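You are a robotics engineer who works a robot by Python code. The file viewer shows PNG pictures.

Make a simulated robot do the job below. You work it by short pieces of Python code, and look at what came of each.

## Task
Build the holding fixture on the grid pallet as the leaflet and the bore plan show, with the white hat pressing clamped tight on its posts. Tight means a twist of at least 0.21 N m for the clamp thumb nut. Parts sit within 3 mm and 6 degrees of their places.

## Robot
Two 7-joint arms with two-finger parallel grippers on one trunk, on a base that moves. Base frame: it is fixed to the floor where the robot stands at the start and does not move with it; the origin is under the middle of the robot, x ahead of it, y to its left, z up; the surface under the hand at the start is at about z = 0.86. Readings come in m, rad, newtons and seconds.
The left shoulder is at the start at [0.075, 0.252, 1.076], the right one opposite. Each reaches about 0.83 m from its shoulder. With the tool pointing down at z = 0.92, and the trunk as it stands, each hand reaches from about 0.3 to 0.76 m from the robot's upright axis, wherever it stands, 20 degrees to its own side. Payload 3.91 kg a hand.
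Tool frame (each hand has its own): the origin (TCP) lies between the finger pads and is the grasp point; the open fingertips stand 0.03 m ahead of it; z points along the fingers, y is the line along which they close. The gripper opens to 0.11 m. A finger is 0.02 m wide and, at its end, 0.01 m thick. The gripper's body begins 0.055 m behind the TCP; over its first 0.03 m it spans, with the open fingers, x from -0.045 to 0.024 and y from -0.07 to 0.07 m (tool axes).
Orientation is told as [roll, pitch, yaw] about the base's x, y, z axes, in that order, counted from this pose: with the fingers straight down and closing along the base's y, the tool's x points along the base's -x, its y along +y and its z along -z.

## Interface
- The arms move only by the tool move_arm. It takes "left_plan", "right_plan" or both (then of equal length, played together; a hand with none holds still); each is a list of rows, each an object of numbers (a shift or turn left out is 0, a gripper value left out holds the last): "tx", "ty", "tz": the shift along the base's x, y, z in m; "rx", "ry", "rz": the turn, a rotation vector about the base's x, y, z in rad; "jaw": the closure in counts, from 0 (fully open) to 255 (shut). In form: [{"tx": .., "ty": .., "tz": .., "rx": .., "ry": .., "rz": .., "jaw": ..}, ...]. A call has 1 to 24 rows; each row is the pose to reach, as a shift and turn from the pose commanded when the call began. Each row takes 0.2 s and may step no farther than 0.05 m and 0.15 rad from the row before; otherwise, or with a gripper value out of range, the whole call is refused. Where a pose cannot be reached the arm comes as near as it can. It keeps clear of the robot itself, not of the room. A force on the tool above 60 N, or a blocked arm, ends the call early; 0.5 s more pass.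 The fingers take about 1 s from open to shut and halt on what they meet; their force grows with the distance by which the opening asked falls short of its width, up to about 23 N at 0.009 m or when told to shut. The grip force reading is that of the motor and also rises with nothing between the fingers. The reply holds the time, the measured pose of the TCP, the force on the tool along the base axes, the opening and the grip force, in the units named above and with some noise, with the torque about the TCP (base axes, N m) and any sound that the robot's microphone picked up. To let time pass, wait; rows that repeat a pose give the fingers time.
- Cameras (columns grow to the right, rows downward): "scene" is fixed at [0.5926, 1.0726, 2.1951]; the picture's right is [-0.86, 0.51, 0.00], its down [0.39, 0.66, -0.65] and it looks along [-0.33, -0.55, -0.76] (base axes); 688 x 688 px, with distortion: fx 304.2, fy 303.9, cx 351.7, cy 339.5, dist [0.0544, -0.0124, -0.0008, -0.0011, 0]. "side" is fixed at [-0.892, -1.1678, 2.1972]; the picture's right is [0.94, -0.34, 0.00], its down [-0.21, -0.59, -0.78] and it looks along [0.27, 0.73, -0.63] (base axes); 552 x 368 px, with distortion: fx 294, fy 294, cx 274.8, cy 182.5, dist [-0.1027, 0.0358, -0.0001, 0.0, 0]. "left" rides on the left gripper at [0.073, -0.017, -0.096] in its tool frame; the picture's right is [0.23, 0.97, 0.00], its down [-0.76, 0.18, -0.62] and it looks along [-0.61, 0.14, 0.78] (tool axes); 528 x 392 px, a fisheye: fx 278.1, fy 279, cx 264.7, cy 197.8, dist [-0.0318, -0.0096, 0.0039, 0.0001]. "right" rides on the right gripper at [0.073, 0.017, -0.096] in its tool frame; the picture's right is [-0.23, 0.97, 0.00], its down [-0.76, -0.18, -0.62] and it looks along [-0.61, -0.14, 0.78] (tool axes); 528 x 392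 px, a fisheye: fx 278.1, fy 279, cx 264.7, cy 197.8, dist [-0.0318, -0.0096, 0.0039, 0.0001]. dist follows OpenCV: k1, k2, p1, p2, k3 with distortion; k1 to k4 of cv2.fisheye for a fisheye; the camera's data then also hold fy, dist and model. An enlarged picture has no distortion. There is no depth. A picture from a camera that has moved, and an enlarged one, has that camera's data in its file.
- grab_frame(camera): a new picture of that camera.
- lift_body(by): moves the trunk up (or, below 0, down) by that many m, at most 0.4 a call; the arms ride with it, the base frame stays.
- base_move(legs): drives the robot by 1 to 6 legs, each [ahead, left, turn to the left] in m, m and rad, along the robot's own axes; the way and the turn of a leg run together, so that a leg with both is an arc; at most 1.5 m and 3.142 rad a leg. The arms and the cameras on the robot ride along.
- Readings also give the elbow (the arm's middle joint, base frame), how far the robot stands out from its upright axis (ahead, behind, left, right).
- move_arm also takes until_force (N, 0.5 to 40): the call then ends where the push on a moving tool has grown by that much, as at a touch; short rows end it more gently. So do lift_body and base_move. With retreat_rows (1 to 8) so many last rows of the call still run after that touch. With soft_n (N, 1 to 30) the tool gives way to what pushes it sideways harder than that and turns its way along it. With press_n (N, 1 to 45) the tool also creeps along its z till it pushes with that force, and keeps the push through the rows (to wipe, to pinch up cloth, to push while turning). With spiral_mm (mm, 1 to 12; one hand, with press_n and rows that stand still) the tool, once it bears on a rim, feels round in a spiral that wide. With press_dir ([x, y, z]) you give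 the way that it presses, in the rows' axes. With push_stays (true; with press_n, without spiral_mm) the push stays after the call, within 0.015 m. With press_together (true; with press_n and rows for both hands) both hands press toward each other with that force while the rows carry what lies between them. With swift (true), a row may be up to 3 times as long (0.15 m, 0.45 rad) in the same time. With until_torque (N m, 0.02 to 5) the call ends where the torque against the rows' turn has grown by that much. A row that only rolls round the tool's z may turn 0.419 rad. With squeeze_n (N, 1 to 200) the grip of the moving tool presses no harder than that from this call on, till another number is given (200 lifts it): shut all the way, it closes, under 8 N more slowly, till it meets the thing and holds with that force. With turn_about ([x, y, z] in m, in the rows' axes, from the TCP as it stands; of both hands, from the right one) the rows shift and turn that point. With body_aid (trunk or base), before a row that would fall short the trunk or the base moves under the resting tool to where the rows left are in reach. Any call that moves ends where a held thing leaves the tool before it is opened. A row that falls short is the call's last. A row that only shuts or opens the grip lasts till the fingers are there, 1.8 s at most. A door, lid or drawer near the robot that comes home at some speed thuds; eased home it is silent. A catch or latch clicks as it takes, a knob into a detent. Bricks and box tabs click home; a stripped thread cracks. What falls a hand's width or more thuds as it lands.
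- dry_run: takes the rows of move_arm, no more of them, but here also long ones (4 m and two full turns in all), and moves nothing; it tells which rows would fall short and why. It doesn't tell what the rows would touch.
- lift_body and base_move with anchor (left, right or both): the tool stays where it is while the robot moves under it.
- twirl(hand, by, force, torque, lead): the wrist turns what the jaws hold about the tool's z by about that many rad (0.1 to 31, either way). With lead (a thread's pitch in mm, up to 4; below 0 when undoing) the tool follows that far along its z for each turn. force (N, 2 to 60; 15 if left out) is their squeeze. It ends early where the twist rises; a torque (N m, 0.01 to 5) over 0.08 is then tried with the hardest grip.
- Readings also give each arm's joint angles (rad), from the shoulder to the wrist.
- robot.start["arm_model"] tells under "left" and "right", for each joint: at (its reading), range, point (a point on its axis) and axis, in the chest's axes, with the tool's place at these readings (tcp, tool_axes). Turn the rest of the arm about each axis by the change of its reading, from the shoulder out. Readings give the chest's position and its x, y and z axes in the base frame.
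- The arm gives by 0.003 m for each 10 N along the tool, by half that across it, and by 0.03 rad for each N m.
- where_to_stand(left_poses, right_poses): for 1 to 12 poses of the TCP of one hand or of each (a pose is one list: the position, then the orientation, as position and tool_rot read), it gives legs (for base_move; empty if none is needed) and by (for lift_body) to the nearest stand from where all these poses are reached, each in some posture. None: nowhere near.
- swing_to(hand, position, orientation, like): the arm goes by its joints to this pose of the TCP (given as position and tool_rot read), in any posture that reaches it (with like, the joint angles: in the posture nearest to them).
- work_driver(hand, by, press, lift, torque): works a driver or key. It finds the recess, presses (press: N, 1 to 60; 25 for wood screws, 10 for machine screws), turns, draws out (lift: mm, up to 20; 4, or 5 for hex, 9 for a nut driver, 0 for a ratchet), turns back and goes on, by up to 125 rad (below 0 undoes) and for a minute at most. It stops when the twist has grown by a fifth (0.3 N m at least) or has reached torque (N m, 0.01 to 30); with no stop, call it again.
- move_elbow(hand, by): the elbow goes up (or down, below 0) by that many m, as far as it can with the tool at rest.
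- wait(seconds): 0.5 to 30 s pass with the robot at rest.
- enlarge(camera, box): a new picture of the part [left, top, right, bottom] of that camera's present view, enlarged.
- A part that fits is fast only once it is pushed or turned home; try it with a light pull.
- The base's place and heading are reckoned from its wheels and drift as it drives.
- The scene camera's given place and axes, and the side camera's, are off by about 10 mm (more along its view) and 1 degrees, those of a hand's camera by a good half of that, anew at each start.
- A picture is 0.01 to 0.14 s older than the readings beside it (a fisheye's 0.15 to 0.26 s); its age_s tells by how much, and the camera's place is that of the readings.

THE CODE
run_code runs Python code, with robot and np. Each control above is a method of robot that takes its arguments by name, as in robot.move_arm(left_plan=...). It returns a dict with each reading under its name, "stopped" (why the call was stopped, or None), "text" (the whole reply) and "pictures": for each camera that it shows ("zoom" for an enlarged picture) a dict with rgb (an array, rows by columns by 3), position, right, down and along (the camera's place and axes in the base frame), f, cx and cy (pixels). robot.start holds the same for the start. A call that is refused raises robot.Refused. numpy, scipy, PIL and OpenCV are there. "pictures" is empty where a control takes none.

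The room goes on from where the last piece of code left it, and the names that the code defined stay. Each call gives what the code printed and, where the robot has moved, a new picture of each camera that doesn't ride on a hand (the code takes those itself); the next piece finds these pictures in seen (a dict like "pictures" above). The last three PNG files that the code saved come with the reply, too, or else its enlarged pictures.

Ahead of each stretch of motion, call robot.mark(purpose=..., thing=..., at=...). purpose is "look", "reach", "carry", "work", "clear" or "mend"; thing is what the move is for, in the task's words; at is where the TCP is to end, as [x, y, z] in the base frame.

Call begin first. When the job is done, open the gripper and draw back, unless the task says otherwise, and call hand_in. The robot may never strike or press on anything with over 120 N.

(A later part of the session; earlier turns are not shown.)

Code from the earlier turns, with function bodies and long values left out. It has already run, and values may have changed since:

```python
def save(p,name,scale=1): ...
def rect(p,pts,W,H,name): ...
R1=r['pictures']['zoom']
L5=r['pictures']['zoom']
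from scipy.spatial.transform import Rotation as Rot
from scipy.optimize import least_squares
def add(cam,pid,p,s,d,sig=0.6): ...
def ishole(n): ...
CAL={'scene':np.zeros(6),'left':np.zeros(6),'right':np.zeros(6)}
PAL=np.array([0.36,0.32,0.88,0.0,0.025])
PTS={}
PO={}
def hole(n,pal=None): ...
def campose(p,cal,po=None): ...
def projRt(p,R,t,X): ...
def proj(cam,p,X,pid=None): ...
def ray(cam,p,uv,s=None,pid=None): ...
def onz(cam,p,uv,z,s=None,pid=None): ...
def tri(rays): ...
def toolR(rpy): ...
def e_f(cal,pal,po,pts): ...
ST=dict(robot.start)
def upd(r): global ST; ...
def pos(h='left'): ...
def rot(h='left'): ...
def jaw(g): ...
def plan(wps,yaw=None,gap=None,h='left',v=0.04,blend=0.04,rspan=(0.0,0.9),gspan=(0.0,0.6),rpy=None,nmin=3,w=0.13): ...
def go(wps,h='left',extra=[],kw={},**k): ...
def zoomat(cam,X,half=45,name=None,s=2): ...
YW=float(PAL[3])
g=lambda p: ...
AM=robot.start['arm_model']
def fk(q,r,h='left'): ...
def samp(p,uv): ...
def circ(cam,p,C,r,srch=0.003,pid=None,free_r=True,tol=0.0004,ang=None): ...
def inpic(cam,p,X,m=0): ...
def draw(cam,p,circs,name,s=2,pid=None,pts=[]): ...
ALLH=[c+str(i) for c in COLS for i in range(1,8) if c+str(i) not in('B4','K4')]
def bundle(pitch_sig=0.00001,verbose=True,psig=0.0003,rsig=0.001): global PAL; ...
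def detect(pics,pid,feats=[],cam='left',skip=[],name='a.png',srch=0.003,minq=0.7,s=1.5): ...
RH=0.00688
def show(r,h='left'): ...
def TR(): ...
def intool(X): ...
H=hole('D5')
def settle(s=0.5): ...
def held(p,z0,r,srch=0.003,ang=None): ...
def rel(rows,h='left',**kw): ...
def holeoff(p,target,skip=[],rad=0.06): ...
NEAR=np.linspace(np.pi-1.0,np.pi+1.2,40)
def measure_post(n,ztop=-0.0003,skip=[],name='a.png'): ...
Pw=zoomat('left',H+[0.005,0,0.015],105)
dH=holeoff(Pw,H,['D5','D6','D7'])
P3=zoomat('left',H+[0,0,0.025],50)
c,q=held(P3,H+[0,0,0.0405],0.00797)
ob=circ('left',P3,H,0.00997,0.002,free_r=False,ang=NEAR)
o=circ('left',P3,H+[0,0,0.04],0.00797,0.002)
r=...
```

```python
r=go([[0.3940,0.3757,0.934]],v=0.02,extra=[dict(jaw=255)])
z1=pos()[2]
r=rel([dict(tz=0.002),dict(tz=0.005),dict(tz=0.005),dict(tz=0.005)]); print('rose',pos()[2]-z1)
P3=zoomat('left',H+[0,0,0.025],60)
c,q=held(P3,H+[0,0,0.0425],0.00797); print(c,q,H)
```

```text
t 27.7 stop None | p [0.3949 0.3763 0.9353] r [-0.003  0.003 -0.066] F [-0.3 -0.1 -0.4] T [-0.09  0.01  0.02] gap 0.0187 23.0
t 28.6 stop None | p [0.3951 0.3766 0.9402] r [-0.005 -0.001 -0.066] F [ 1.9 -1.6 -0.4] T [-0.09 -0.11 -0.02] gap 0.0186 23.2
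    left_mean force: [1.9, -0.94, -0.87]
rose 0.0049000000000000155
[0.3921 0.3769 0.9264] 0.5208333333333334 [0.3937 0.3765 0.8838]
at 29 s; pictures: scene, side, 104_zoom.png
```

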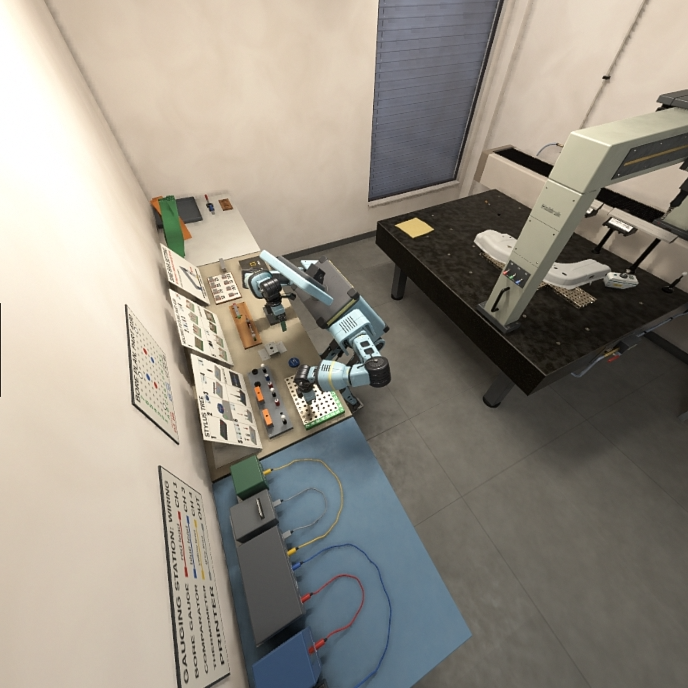

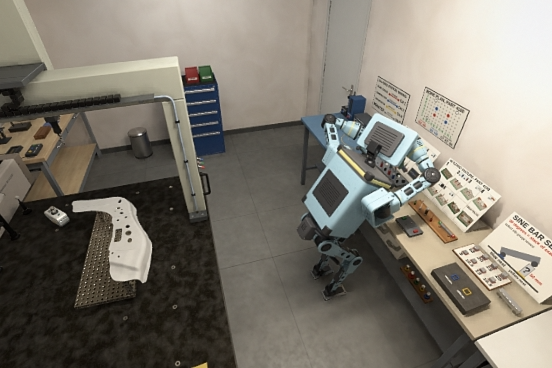

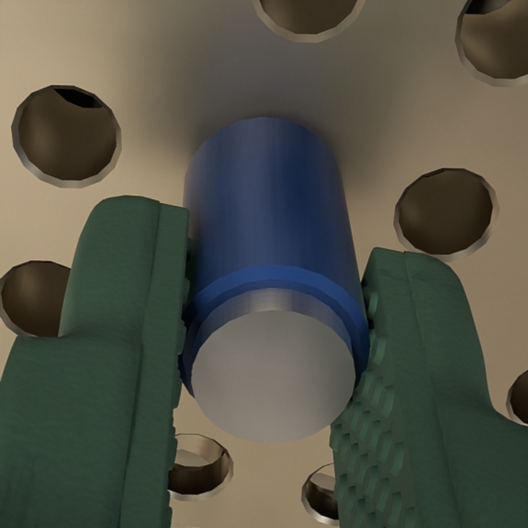

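```python
r=rel([dict(tz=-0.004),dict(tz=-0.007)])
def mark(p,t,a): robot.mark(purpose=p,thing=t,at=[float(x) for x in a])
def release(thing,gap=0.034):
    mark('clear',thing,pos()); return rel([dict(jaw=jaw(gap))])
def reach(thing,tg,zc,yaw=None,gap=None,**k):
    mark('reach',thing,tg); p=pos()
    r=go([np.r_[p[:2],zc],np.r_[tg[:2],zc],tg],yaw=YW if yaw is None else yaw,gap=gap,**dict(dict(blend=0.022,v=0.04),**k)); print('err',(pos()-tg)*1000); return r
YW=float(PAL[3])
release('blue post')
tg=np.r_[PTS['red2'][:2]+[0,-0.0005],0.922]
r=reach('red post',tg,0.992)
```

```text
t 29.5 stop None | p [0.3953 0.3758 0.935 ] r [-0.003 -0.001 -0.066] F [ 2.2 -2.2  1.7] T [-0.05 -0.13 -0.03] gap 0.0186 22.4
t 30.0 stop None | p [0.3942 0.3781 0.934 ] r [-0.003 -0.003 -0.064] F [-0.5 -0.1  0. ] T [ 0.02 -0.01  0.  ] gap 0.0339 0.1
    left_mean force: [1.23, -0.53, 0.86]
t 32.2 stop None | p [0.5247 0.2993 0.9191] r [ 0.001  0.003 -0.066] F [ 0.  -0.6  0. ] T [-0.02 -0.04 -0.01] gap 0.0339 0.2
err [ 0.4708  0.1259 -2.9   ]
at 32 s; pictures: scene, side
```

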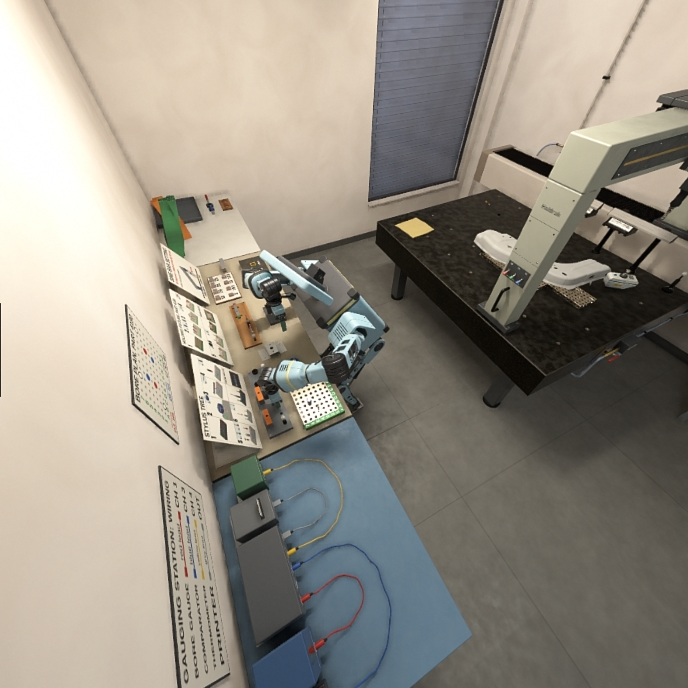

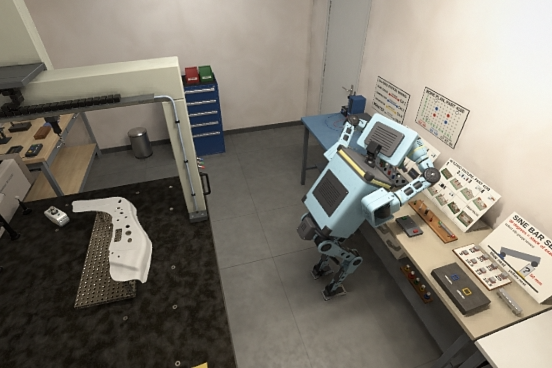

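```python
def carry(thing,tg,zc,end=None,yaw=None,**k):
    mark('carry',thing,tg if end is None else end); p=pos()
    r=go([np.r_[p[:2],zc],np.r_[tg[:2],zc],tg],yaw=YW if yaw is None else yaw,**dict(dict(blend=0.022,v=0.035,rspan=(0.2,0.8)),**k)); 
    if not r['stopped']: settle()
    print('err',(pos()-tg)*1000); return r
r=rel([dict(jaw=255)])
assert 0.017<r['left_finger_gap']<0.021
gz=pos()[2]; H=hole('D3')
r=carry('red post',np.r_[H[:2]+[0,-0.001],gz+0.030],1.003,end=np.r_[H[:2],gz+0.005])
corr,dz=measure_post('D3',0.9195-gz,skip=['D5','D6','D7'])
```

```text
t 32.8 stop None | p [0.5247 0.2996 0.9192] r [ 0.001  0.001 -0.066] F [0.2 0.7 1. ] T [ 0.01 -0.01  0.  ] gap 0.0187 23.2
    left_mean force: [-0.24, 0.3, 0.34]
t 35.6 stop None | p [0.345  0.3764 0.9505] r [-0.001  0.003 -0.066] F [-0.1  0.2 -0.5] T [0.02 0.01 0.01] gap 0.0187 23.1
t 36.1 stop None | p [0.345  0.3763 0.9507] r [-0.001  0.001 -0.066] F [ 0.7 -0.8 -1.2] T [0.   0.01 0.01] gap 0.0187 23.2
    left_mean force: [-0.07, -0.14, -0.56]
err [ 1.1875 -2.4067  1.5   ]
holes 7 [ 0.4111 -0.1818] [0.0446 0.1059]
top [0.3442 0.3772 0.9506] 0.83 tool [0.0009 0.0008 0.0001] bottom [0.3443 0.3771 0.9106] 1.0
corr [-0.1128  2.3941] dz -26.22706290753596 end [0.3449 0.3787 0.9245]
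at 36 s; pictures: scene, side, a.png
```

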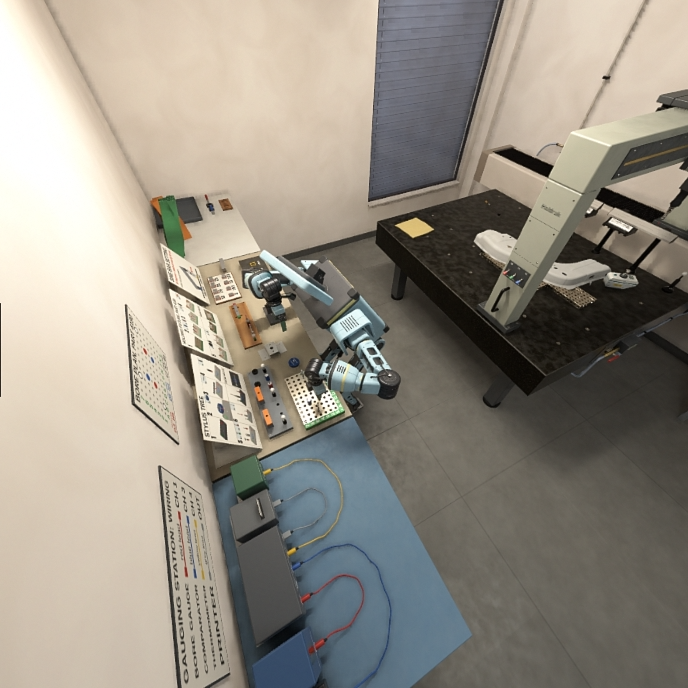

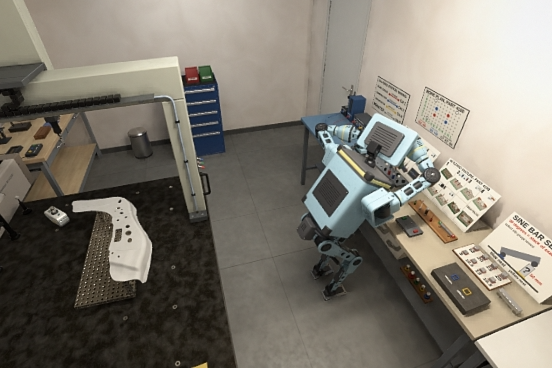

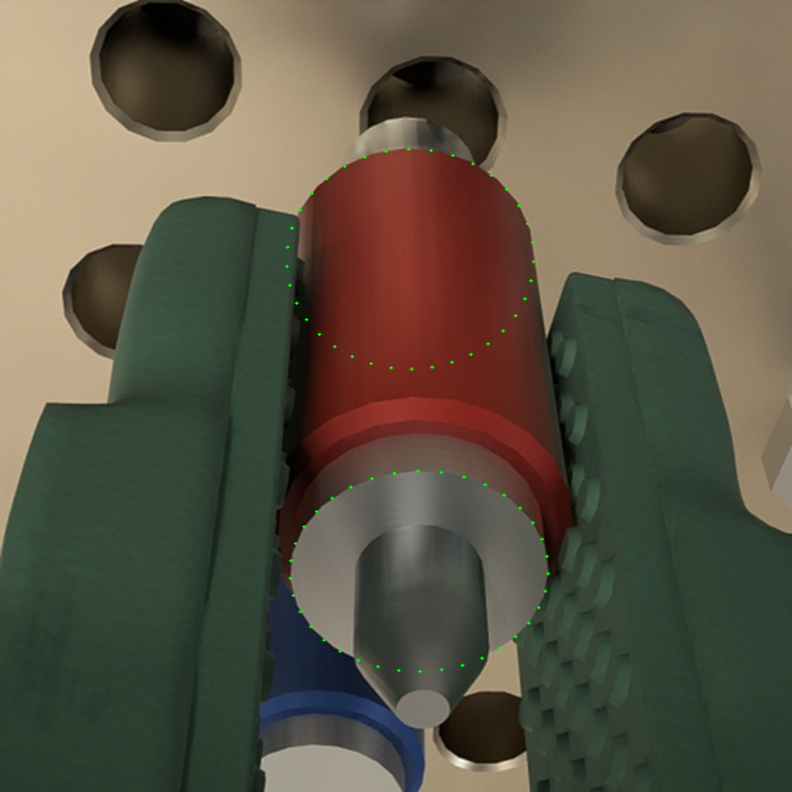

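```python
def insert(corr,dz,lead=0.0165,guard=7):
    end=pos()+np.r_[corr,dz]
    z1=min(-0.001,dz+lead+0.003)
    r=rel([dict(tx=corr[0],ty=corr[1],tz=z1*0.6),dict(tx=corr[0],ty=corr[1],tz=z1),dict(tx=corr[0],ty=corr[1],tz=dz+lead-0.002),dict(tx=corr[0],ty=corr[1],tz=dz+0.002),dict(tx=corr[0],ty=corr[1],tz=dz-0.002)],until_force=guard)
    e=(pos()-end)*1000; print('left over',e); return abs(e[2])<1.6
ok=insert(corr,dz); print(ok)
```

```text
t 37.7 stop None | p [0.3445 0.3777 0.9254] r [ 0.002 -0.004 -0.064] F [ 2.9 -0.7  3.1] T [ 0.06 -0.09  0.02] gap 0.0187 23.4
left over [-0.3872 -0.9941  0.9271]
True
at 38 s; pictures: scene, side
```

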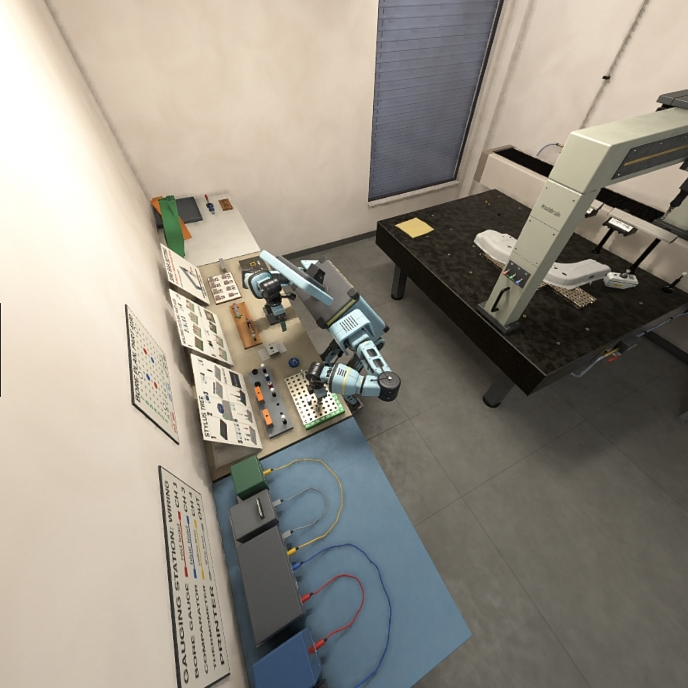

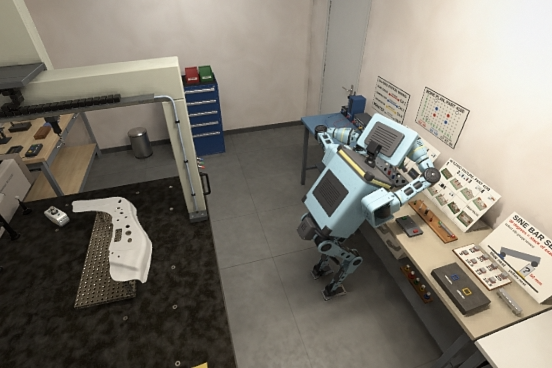

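```python
release('red post')
tg=np.r_[PTS['red1'][:2]+[0,-0.0005],0.922]
r=reach('red post',tg,0.997)
e=tg-pos()
assert not r['stopped'] and np.abs(e[:2]).max()<0.005
r=rel([dict(tx=e[0],ty=e[1],jaw=jaw(0.028)),dict(tx=e[0],ty=e[1],jaw=255)] if np.abs(e[:2]).max()>0.0012 else [dict(jaw=255)])
assert 0.017<r['left_finger_gap']<0.021
gz=pos()[2]; H=hole('H5')
r=carry('red post',np.r_[H[:2]+[0.0005,-0.001],gz+0.029],1.01,end=np.r_[H[:2],gz+0.005])
corr,dz=measure_post('H5',0.9195-gz,skip=['H6','H7'])
```

```text
t 38.7 stop None | p [0.3446 0.3777 0.9253] r [ 0.002 -0.004 -0.064] F [ 0.9 -0.1 -0.2] T [ 0.01 -0.02 -0.04] gap 0.0335 0.1
    left_mean force: [0.48, -0.23, 0.19]
t 41.5 stop None | p [0.5168 0.1983 0.9203] r [ 0.     0.008 -0.064] F [ 0.1  0.2 -0.8] T [ 0.   -0.02 -0.01] gap 0.0335 0.0
err [-0.3702  2.6586 -1.7   ]
t 42.2 stop None | p [0.5161 0.1959 0.9198] r [ 0.     0.004 -0.064] F [-0.5 -0.6 -0.7] T [-0.02  0.   -0.02] gap 0.0189 22.6
t 44.7 stop None | p [0.3878 0.2728 0.9508] r [ 0.001  0.002 -0.066] F [ 0.8 -0.3 -1.9] T [-0.01  0.01 -0.01] gap 0.0189 23.5
t 45.2 stop None | p [0.3881 0.2728 0.951 ] r [ 0.001  0.002 -0.066] F [ 0.   0.5 -0.3] T [-0.01  0.   -0.01] gap 0.0189 22.8
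    left_mean force: [0.0, -0.3, -0.55]
err [ 0.3707 -2.8689  2.2   ]
holes 9 [1.0867 0.122 ] [0.3035 0.5246]
top [0.3889 0.274  0.9487] 0.58 tool [-0.0007  0.0013  0.0023] bottom [0.3912 0.2744 0.9087] 0.95
corr [-3.5544  2.3208] dz -24.284864844783648 end [0.3845 0.2751 0.9267]
at 45 s; pictures: scene, side, a.png
```

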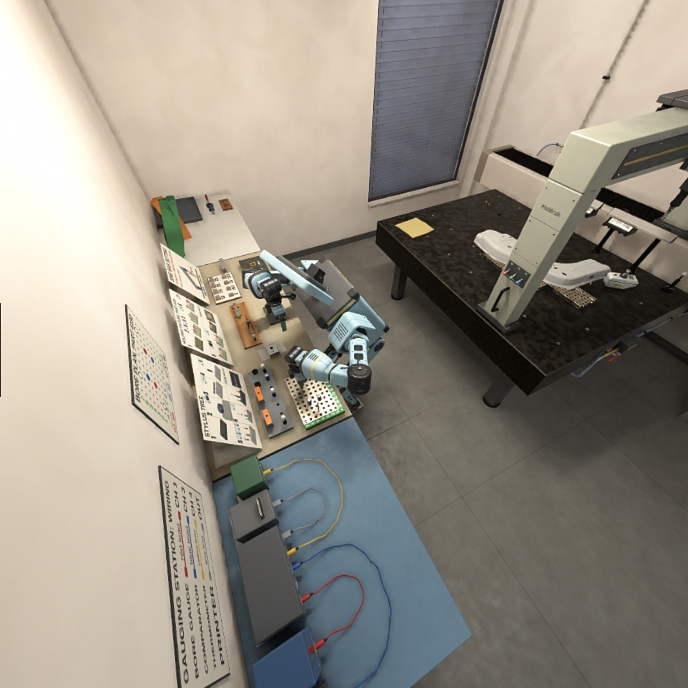

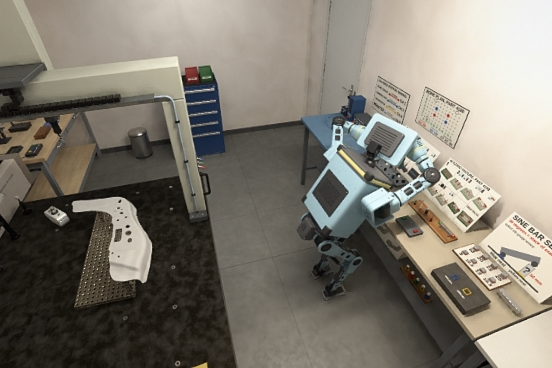

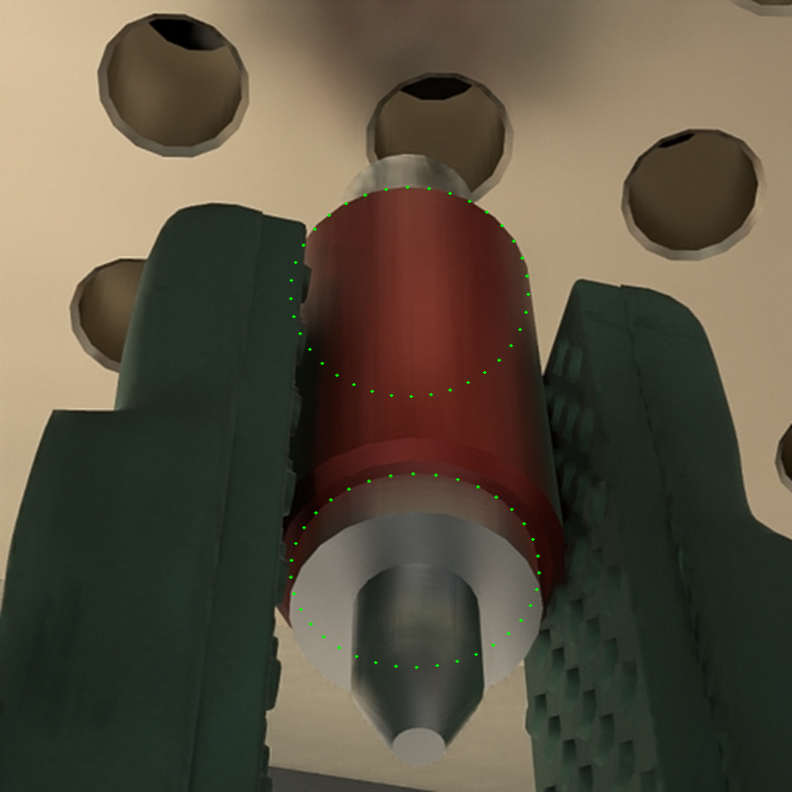

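```python
def locate(pics,skip=[],cam='left',target=None,rad=0.09):
    """fit the camera pose offset from the pallet holes -> PO['now']"""
    PO['now']=np.zeros(6)
    for it,sr in enumerate((0.003,0.0008)):
        ob=[]
        for p in pics:
            for n in ALLH:
                X=hole(n)
                if n in skip or not inpic(cam,p,X,0.0076) or (target is not None and np.linalg.norm(X[:2]-target[:2])>rad): continue
                o=circ(cam,p,X,RH,sr,pid='now')
                if o and o[2]>=0.7 and abs(o[1]-RH)<(0.00022 if it==0 else 0.0001): ob.append((p,X,proj(cam,p,o[0],'now')))
        def f(x): return np.r_[np.ravel([(projRt(p,*campose(p,CAL[cam],x),X)-uv)/0.3 for p,X,uv in ob]),x[:3]/0.002,x[3:]/0.004]
        s=least_squares(f,PO['now'],loss='soft_l1',x_scale=0.001); PO['now']=s.x
    print('located with',len(ob),'holes',np.round(s.x*1000,2),'rms px',round(0.3*np.sqrt(np.mean(s.fun[:-6]**2)),2))
def held(p,z0,r,srch=0.003,ang=None,pid='now'):
    o=circ('left',p,z0,r,srch,ang=ang,pid=pid); t=campose(p,CAL['left'],PO.get(pid))[1]
    return t+(o[0]-t)*r/o[1],o[2]
def measure_post(n,ztop=-0.0003,skip=[],name='a.png'):
    H=hole(n); Pw=zoomat('left',H+[0.005,0,0.005],120); locate([Pw],skip+[n],target=H)
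    P2=zoomat('left',pos()+[0,0,ztop-0.02],62); p_=pos()+PO['now'][:3]
    ob=circ('left',P2,p_+[0,0.001,ztop-0.040],0.00997,0.004,free_r=False,ang=NEAR,pid='now')
    c,q=held(P2,ob[0]+[0,0,0.04],0.00798,0.0013)
    ob=circ('left',P2,c-[0,0,0.040],0.00997,0.002,free_r=False,ang=NEAR,pid='now')
    print('top',c,round(q,2),'rel',c-p_,'bottom',ob[0],round(ob[2],2))
    draw('left',P2,[(c,0.008),ob[:2],(H,RH)],name,1.5,pid='now')
    tip=ob[0][:2]+(ob[0][:2]-c[:2])*0.3
    corr=H[:2]-tip; dz=PAL[2]+0.0404-c[2]; print('corr',corr*1000,'dz',dz*1000,'end',pos()+np.r_[corr,dz])
    return corr,dz
corr,dz=measure_post('H5',0.9195-gz,skip=['H6','H7'])
```

```text
located with 12 holes [-0.4  -0.14 -1.97 -0.4  -0.89  1.29] rms px 0.07
top [0.3891 0.274  0.9498] 0.88 rel [0.0014 0.0014 0.0008] bottom [0.3894 0.274  0.9098] 0.95
corr [-2.293   2.7052] dz -25.646604138358843 end [0.3858 0.2755 0.9254]
at 45 s; pictures: a.png
```

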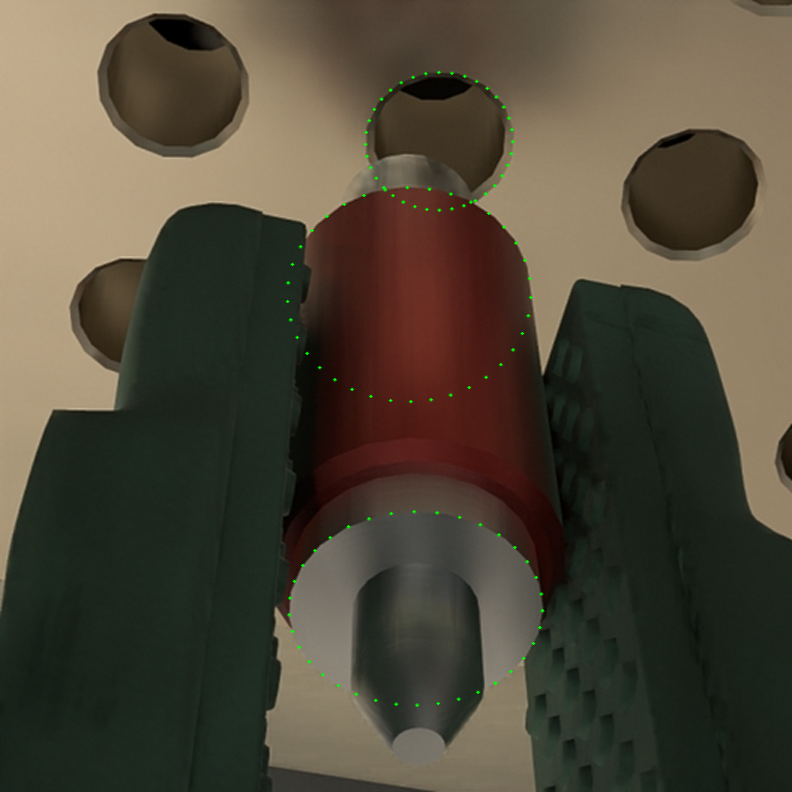

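```python
ok=insert(corr+[0.0003,0],dz); print(ok)
```

```text
t 47.3 stop stopped in row 5 (left hand): the force on the tool changed by as much as was asked; the commanded pose now lies on the row's line, as far along as the tool got | p [0.3859 0.2757 0.9246] r [ 0.001  0.002 -0.066] F [0.2 0.4 0.9] T [ 0.    0.03 -0.01] gap 0.0189 22.6
    stopped in row 5 (left hand): the force on the tool changed by as much as was asked; the commanded pose now lies on the row's line, as far along as the tool got
left over [-0.207   0.1948 -0.7534]
True
at 47 s; pictures: scene, side
```

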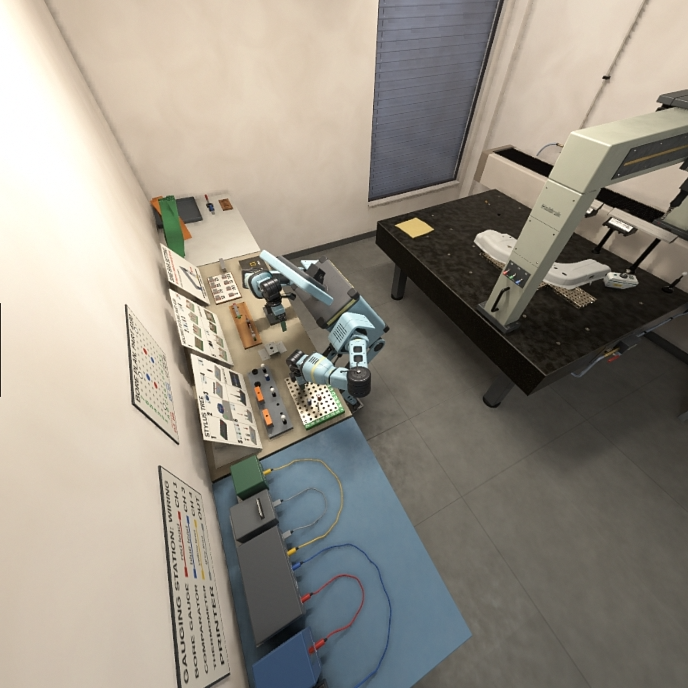

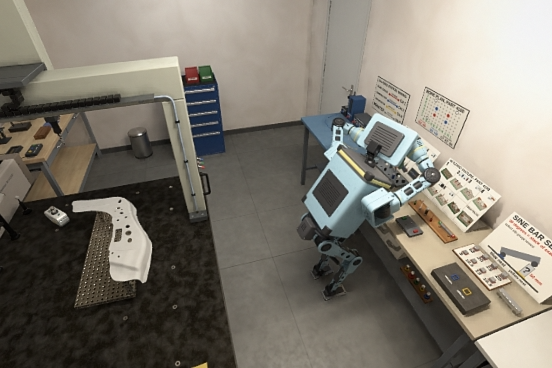

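```python
tg=np.r_[PTS['blue1'][:2]+[0.0015,-0.002],0.923]
d=robot.dry_run(left_plan=plan([np.r_[pos()[:2],0.997],np.r_[tg[:2],0.997],tg],yaw=YW,blend=0.022))['text']; print(d)
assert 'every row' in d
release('red post')
r=reach('blue post',tg,0.997)
def grip(tg,pre=0.028,lo=0.017,hi=0.021,tol=0.0015,**kw):
    e=np.array(tg)-pos()
    assert not ST['stopped'] and np.abs(e[:2]).max()<0.005
    r=rel([dict(tx=e[0],ty=e[1],jaw=jaw(pre)),dict(tx=e[0],ty=e[1],jaw=255)] if np.abs(e[:2]).max()>tol else [dict(jaw=255)],**kw)
    assert lo<r['left_finger_gap']<hi
grip(np.r_[PTS['blue1'][:2]+[0.001,-0.0005],0.92])
gz=pos()[2]; H=hole('H3')
r=carry('blue post',np.r_[H[:2]+[0.0,0.001],gz+0.028],1.025,end=np.r_[H[:2],gz+0.005],blend=0.03)
corr,dz=measure_post('H3',0.9195-gz,skip=['H5','H6','H7'])
```

```text
every row is in reach
t 47.9 stop None | p [0.3858 0.2757 0.9246] r [ 0.001  0.002 -0.066] F [-0.2  0.5 -0.7] T [ 0.01 -0.01  0.01] gap 0.0341 0.1
    left_mean force: [0.35, 0.12, 0.3]
t 50.6 stop None | p [0.515  0.1433 0.9241] r [ 0.001  0.003 -0.066] F [-0.6 -0.4 -0.9] T [0.01 0.02 0.  ] gap 0.0341 0.1
err [-0.209   1.0999  1.1   ]
t 51.1 stop None | p [0.5157 0.1428 0.922 ] r [ 0.001  0.003 -0.066] F [ 0.7 -0.5  0.5] T [ 0.02  0.03 -0.03] gap 0.019 23.1
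    left_mean force: [0.05, -0.14, 0.16]
t 54.4 stop None | p [0.3398 0.2821 0.9502] r [-0.002 -0.005 -0.063] F [ 1.3  0.1 -1.5] T [-0.02  0.01  0.  ] gap 0.0189 22.9
t 54.9 stop None | p [0.3395 0.2822 0.95  ] r [-0.002 -0.005 -0.063] F [ 0.2 -0.6 -0.7] T [ 0.   -0.02  0.  ] gap 0.0189 23.2
    left_mean force: [0.32, -0.24, -0.33]
err [ 2.1692  1.2903 -0.    ]
located with 13 holes [-1.02  1.79 -0.28  0.12 -0.59  0.29] rms px 0.06
top [0.3371 0.2829 0.9456] 1.0 rel [-0.0014 -0.0011 -0.0041] bottom [0.3375 0.2828 0.9056] 0.95
corr [-0.3222 -2.8781] dz -21.44786652898989 end [0.3392 0.2793 0.9286]
at 55 s; pictures: scene, side, a.png
```

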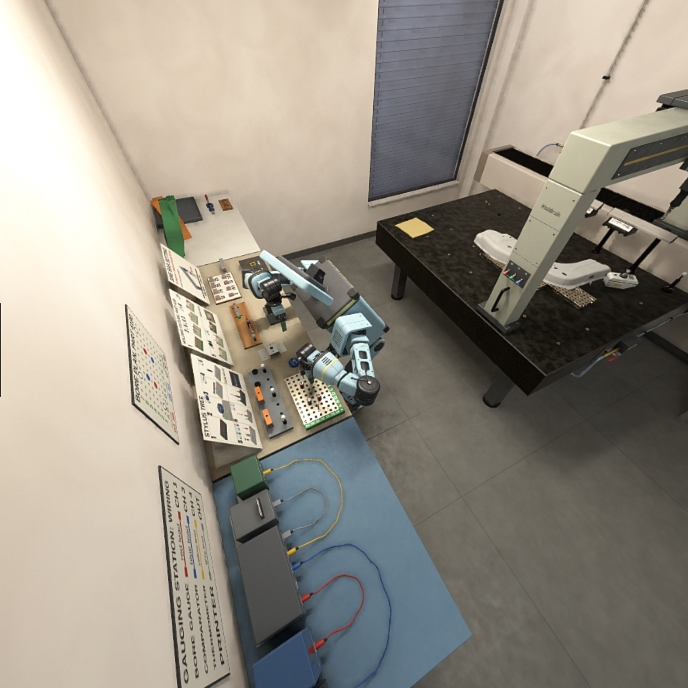

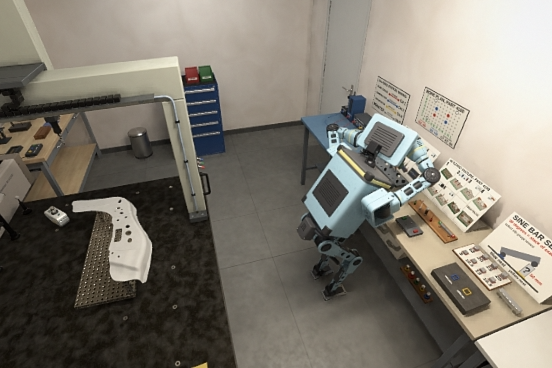

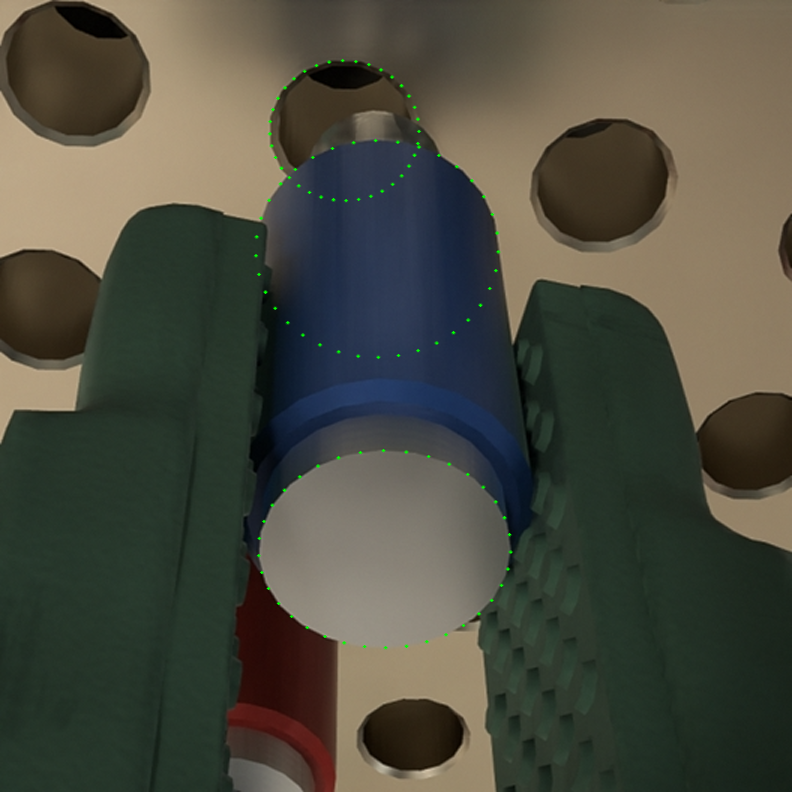

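```python
ok=insert(corr,dz); print(ok)
print(ST['left_joint angles'])
# pressing geometry
for nm,(a,b) in dict(wall_foot_L=((938,481),(831,1009)),top_edge_far_L=((1036,953),(840,1172)),top_edge_far_R=((457,1078),(608,1124))).items():
    print(nm,tri([ray('right',R1,a,2.5),ray('left',L5,b,2.5,'l0')]))
for n in PTS:
    if n.startswith('p_'): print(n,PTS[n])
S4=zoomat('scene',PTS['p_big'],18,'a.png',1.5)
```

```text
t 56.5 stop None | p [0.3382 0.2786 0.9286] r [ 0.    -0.01  -0.064] F [1.3 2.7 2.8] T [ 0.13 -0.08  0.  ] gap 0.0189 23.1
left over [-0.9778 -0.7219  0.0479]
True
[-0.777, 1.895, 1.482, 2.478, 1.724, -1.597, 1.166]
wall_foot_L [0.3952 0.0085 0.863 ]
top_edge_far_L [0.4476 0.0089 0.8868]
top_edge_far_R [ 0.4488 -0.0713  0.8869]
p_big [ 0.4257 -0.0311  0.888 ]
p_c1 [ 0.3567 -0.0711  0.8622]
p_c2 [0.3564 0.0086 0.8628]
p_c3 [0.4949 0.0086 0.8631]
p_c4 [ 0.4954 -0.0702  0.8633]
p_far [ 0.4757 -0.0062  0.8628]
p_near [ 0.3761 -0.0562  0.8628]
p_sl [ 0.4257 -0.0052  0.8881]
p_sr [ 0.4259 -0.0569  0.888 ]
at 57 s; pictures: scene, side, a.png
```

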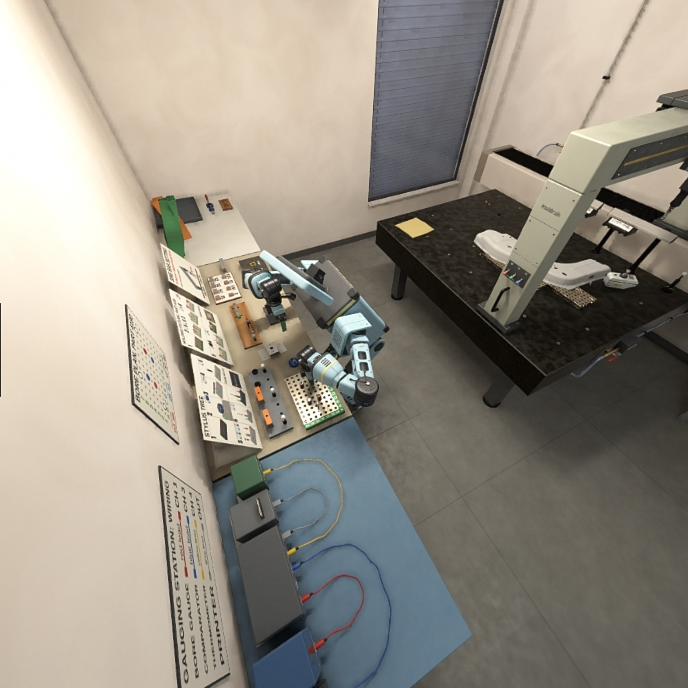

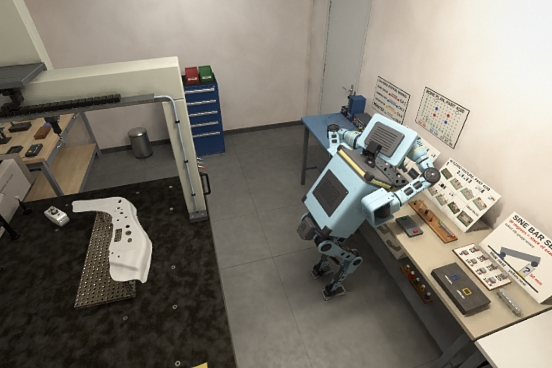

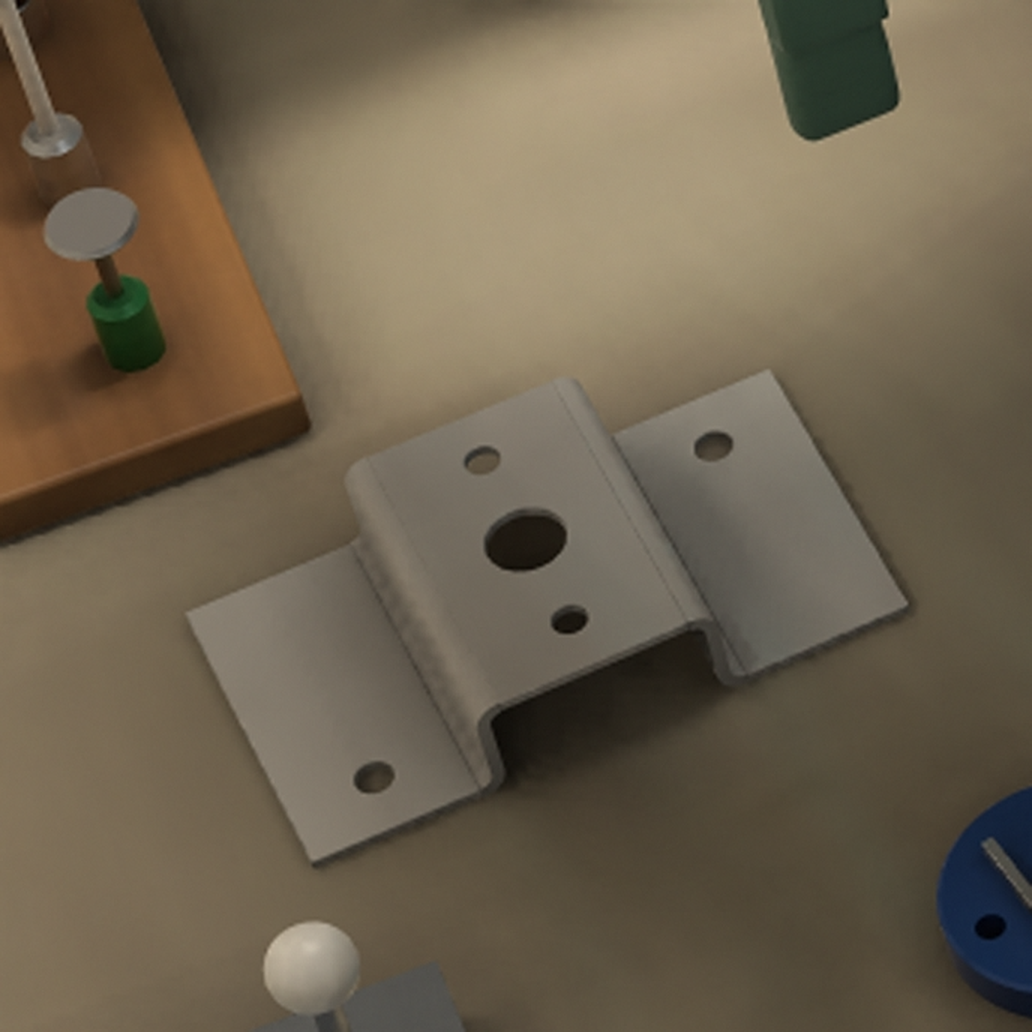

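```python
PC=np.array([0.4258,-0.0311])
def both(lrows,dR,frac=0.7):
    n=len(lrows); m=max(2,int(n*frac)); k=np.arange(m)+.5; sp=np.minimum(1,np.minimum(k/2,(m-k)/2)); u=np.r_[np.cumsum(sp)/sp.sum(),np.ones(n-m)]
    return [dict(tx=float(dR[0]*a),ty=float(dR[1]*a),tz=float(dR[2]*a)) for a in u]
for yw in(-np.pi/2,np.pi/2):
    lr=plan([np.r_[pos()[:2],1.015],np.r_[PC,1.0],np.r_[PC,0.935]],yaw=yw,gap=0.078,blend=[0.02,0.05],rspan=(0.14,0.92),gspan=(0.2,0.7),w=0.14)
    print(len(lr),robot.dry_run(left_plan=lr,right_plan=both(lr,[0.0,-0.30,-0.02]))['text'])
```

```text
16 left hand would fall short: row 10, 11, 12, 13, 14, 15, 16 (row 10: joint 2 at its end (1 is at the shoulder); short by 0.032 m and 0.14 rad; another posture of the arm reaches the last pose; with body_aid the robot looks for a place from which the rows are in reach)
18 left hand would fall short: row 11, 12, 13, 14, 15, 16, 17, 18 (row 11: joint 2 at its end (1 is at the shoulder); short by 0.022 m and 0.105 rad; another posture of the arm reaches the last pose; with body_aid the robot looks for a place from which the rows are in reach)
at 57 s; pictures: scene, side
```

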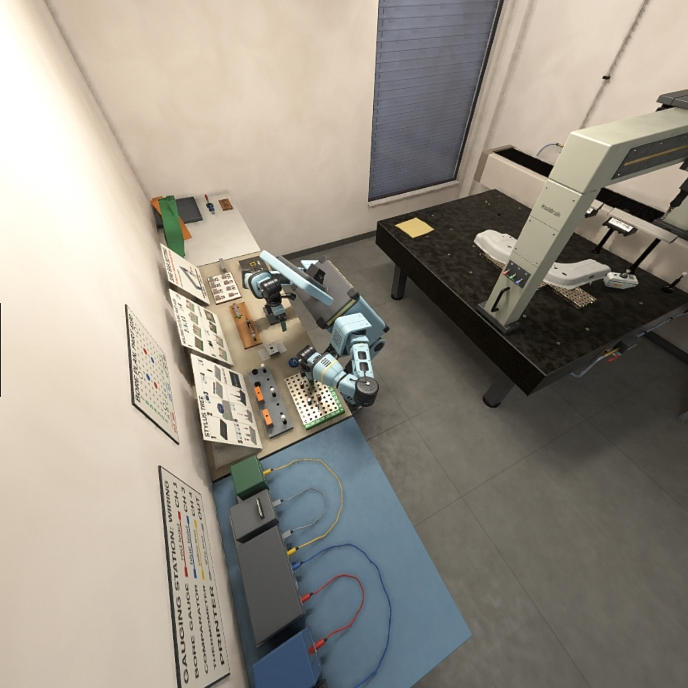

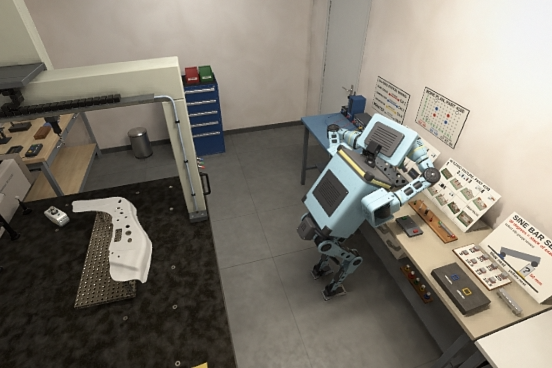

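```python
def dr(h,poses):
    rows=[]
    for q,yw in poses:
        d=np.array(q)-pos(h); rows.append(dict(tx=float(d[0]),ty=float(d[1]),tz=float(d[2]),rz=float(yw-ST[h+'_tool_rot'][2])))
    return rows
C4=hole('F4')
for y0,y1 in((np.pi/2,YW),(-np.pi/2,YW),(np.pi/2,np.pi+YW),(0,np.pi/2+YW)):
    rr=dr('right',[(np.r_[PC,1.0],y0),(np.r_[PC,0.899],y0),(np.r_[PC,1.02],y0),(np.r_[C4[:2],1.02],y1),(np.r_[C4[:2],0.963],y1)])
    lr=dr('left',[(np.r_[pos()[:2],1.02],YW)]+[([0.42,0.60,1.03],YW)]*4)
    print(y0,y1,robot.dry_run(left_plan=lr,right_plan=rr)['text'])
```

```text
1.5707963267948966 -0.06485796350426704 right hand would fall short: row 4, 5 (row 4: the arm would meet the robot's body; short by 0.188 m and 0.855 rad; no clear posture reaches the last pose from here; it does with the base 0.0 m ahead and 0.2 to the left; with body_aid the robot looks for a place from which the rows are in reach)
-1.5707963267948966 -0.06485796350426704 right hand would fall short: row 4, 5 (row 4: the arm would meet the robot's body; short by 0.188 m and 0.768 rad; no clear posture reaches the last pose from here; it does with the base 0.0 m ahead and 0.2 to the left; with body_aid the robot looks for a place from which the rows are in reach)
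1.5707963267948966 3.076734690085526 right hand would fall short: row 4, 5 (row 4: the arm would meet the robot's body; short by 0.186 m and 0.768 rad; no clear posture reaches the last pose from here; it does with the base 0.0 m ahead and 0.2 to the left; with body_aid the robot looks for a place from which the rows are in reach)
0 1.5059383632906296 right hand would fall short: row 4, 5 (row 4: the arm would meet the robot's body; short by 0.188 m and 0.768 rad; no clear posture reaches the last pose from here; it does with the base 0.0 m ahead and 0.2 to the left; with body_aid the robot looks for a place from which the rows are in reach)
at 57 s; pictures: scene, side
```

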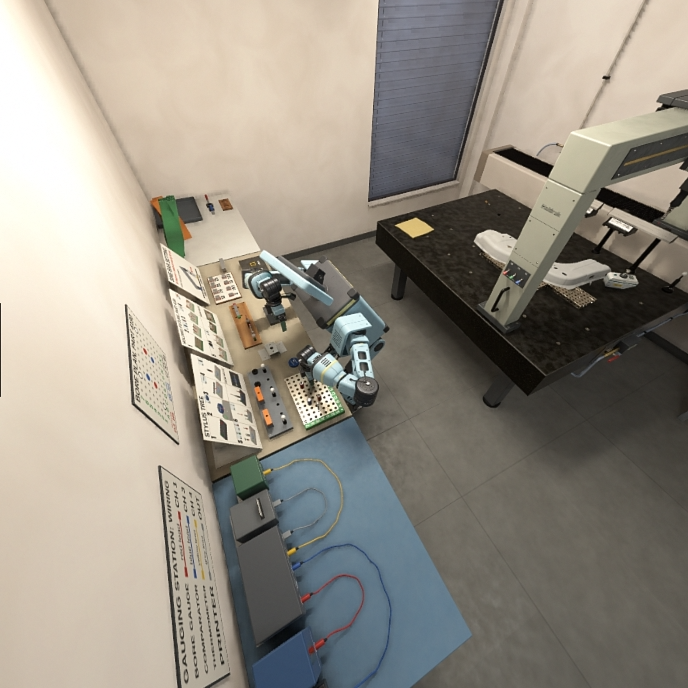

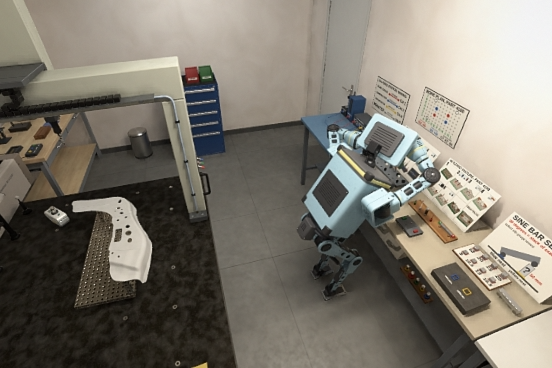

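```python
m=AM['left']; LO,HI=np.array(m['range']).T
def chain(q):
    T=np.eye(4); out=[]; C=np.array(ST['chest axes']).T; cp=np.array(ST['chest position'])
    for i in range(7):
        ax=np.array(m['axis'][i]); ax=ax/np.linalg.norm(ax); pt=np.array(m['point'][i]); out.append(cp+C@(T[:3,:3]@pt+T[:3,3]))
        R=Rot.from_rotvec(ax*(q[i]-m['at'][i])).as_matrix(); Ti=np.eye(4); Ti[:3,:3]=R; Ti[:3,3]=pt-R@pt; T=T@Ti
    return np.array(out)
def ik(p,yaw,q0,w=0.002):
    Rg=toolR([0,0,yaw]); q0=np.clip(q0,LO+.05,HI-.05)
    def f(q):
        a,R=fk(q,ST); return np.r_[(a-p)*3,Rot.from_matrix(R@Rg.T).as_rotvec(),w*(q-q0)]
    s=least_squares(f,q0,bounds=(LO+.03,HI-.03)); return s.x,np.linalg.norm(s.fun[:6])
qn=np.array(ST['left_joint angles']); print(ST['left_elbow'],chain(qn)[3])
T={'press':(np.r_[PC,0.899],-np.pi/2),'press_hi':(np.r_[PC,1.02],-np.pi/2),'F4':(np.r_[C4[:2],0.963],YW),'F4hi':(np.r_[C4[:2],1.02],YW),'strap1':(PTS['strap1']+[0,0,.018],YW-np.pi/2),'strap2':(PTS['strap2']+[0,0,.018],YW-np.pi/2),'strap2hi':(PTS['strap2']+[0,0,.1],YW-np.pi/2),
 'K4':(np.r_[hole('K4')[:2],0.96],YW-np.pi/2),'B4':(np.r_[hole('B4')[:2],0.96],YW+np.pi/2),'B4hi':(np.r_[hole('B4')[:2],1.04],YW+np.pi/2),'nut1':(PTS['nut1']+[0,0,.02],YW),'ball1':(PTS['ball1'],YW),'ball3':(PTS['ball3'],YW),'B1':(hole('B1')+[0,0,.04],YW),'K7':(hole('K7')+[0,0,.04],YW)}
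SOL={}
for n,(p,yw) in T.items():
    q1,e1=ik(p,yw,qn+[0,0,0,0,0,0,yw]); q2,e2=ik(p,yw,np.array([2.4,0.7,-1.8,2.0,1.9,-1.5,1.1+yw])); SOL[n]=q2
    print(f'{n:9s} A err {e1:.3f} | B err {e2:.3f}',np.round(q2,2),'elbow',np.round(chain(q2)[3],2))
qa,_=ik(np.r_[pos()[:2],1.03],YW,qn)
for u in np.linspace(0,1,11):
    q=qa+(SOL['press_hi']-qa)*u; a,R=fk(q,ST); print(round(u,1),np.round(a,3),np.round(R[:,2],2),np.round(chain(q)[3],2))
```

```text
[0.2076, 0.552, 1.1048] [0.2055 0.5584 1.1043]
press     A err 0.375 | B err 0.000 [ 2.36  0.14 -1.78  1.77  1.78 -1.36  0.01] elbow [0.4  0.27 1.15]
press_hi  A err 0.386 | B err 0.000 [ 2.57  0.15 -1.67  1.68  2.02 -1.5  -0.08] elbow [0.38 0.27 1.22]
F4        A err 0.000 | B err 0.000 [ 2.54  1.33 -1.74  2.32  1.81 -1.68  0.93] elbow [0.18 0.57 1.11]
F4hi      A err 0.000 | B err 0.000 [ 2.64  1.29 -1.66  2.25  1.94 -1.79  0.94] elbow [0.18 0.56 1.13]
strap1    A err 0.000 | B err 0.000 [ 2.41  0.65 -1.82  1.49  1.8  -1.52 -0.83] elbow [0.35 0.43 1.15]
strap2    A err 0.000 | B err 0.000 [ 2.42  0.85 -1.85  1.39  1.77 -1.56 -1.12] elbow [0.31 0.48 1.14]
strap2hi  A err 0.000 | B err 0.000 [ 2.53  0.8  -1.8   1.3   1.82 -1.72 -1.16] elbow [0.31 0.47 1.17]
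K4        A err 0.000 | B err 0.000 [ 2.55  1.02 -1.76  2.38  1.85 -1.54 -0.3 ] elbow [0.26 0.52 1.15]
B4        A err 0.000 | B err 0.000 [ 2.51  1.54 -1.71  2.17  1.72 -1.77  2.15] elbow [0.11 0.58 1.09]
B4hi      A err 0.000 | B err 0.000 [ 2.64  1.46 -1.61  2.07  1.86 -1.96  2.17] elbow [0.13 0.58 1.11]
nut1      A err 0.216 | B err 0.000 [ 2.35  0.34 -1.81  1.48  1.8  -1.44  1.04] elbow [0.39 0.33 1.14]
ball1     A err 0.128 | B err 0.000 [ 2.41  0.44 -1.79  1.7   1.82 -1.45  1.15] elbow [0.38 0.37 1.16]
ball3     A err 0.000 | B err 0.000 [ 2.44  1.08 -1.86  1.63  1.72 -1.56  0.46] elbow [0.25 0.53 1.12]
B1        A err 0.000 | B err 0.000 [ 2.42  1.79 -1.68  2.4   1.66 -1.74  0.55] elbow [0.03 0.58 1.06]
K7        A err 0.000 | B err 0.000 [ 2.44  0.91 -1.83  2.13  1.74 -1.47  1.13] elbow [0.29 0.5  1.14]
0.0 [0.338 0.279 1.03 ] [ 0. -0. -1.] [0.21 0.55 1.14]
0.1 [0.345 0.333 1.037] [ 0.02 -0.08 -1.  ] [0.15 0.57 1.14]
0.2 [0.348 0.373 1.029] [ 0.06 -0.24 -0.97] [0.11 0.58 1.1 ]
0.3 [0.359 0.385 1.01 ] [ 0.1  -0.44 -0.89] [0.09 0.58 1.04]
0.4 [0.384 0.361 0.99 ] [ 0.09 -0.63 -0.77] [0.12 0.57 0.98]
0.5 [0.417 0.303 0.985] [ 0.02 -0.76 -0.65] [0.17 0.54 0.94]
0.6 [0.442 0.219 0.999] [-0.12 -0.8  -0.59] [0.25 0.5  0.93]
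0.7 [0.446 0.125 1.023] [-0.25 -0.73 -0.63] [0.32 0.45 0.97]
0.8 [0.43  0.04  1.037] [-0.31 -0.56 -0.77] [0.38 0.39 1.04]
0.9 [ 0.415 -0.015  1.032] [-0.22 -0.3  -0.93] [0.39 0.33 1.13]
1.0 [ 0.426 -0.031  1.02 ] [-0. -0. -1.] [0.38 0.27 1.22]
at 57 s; pictures: none, as the robot has not moved
```

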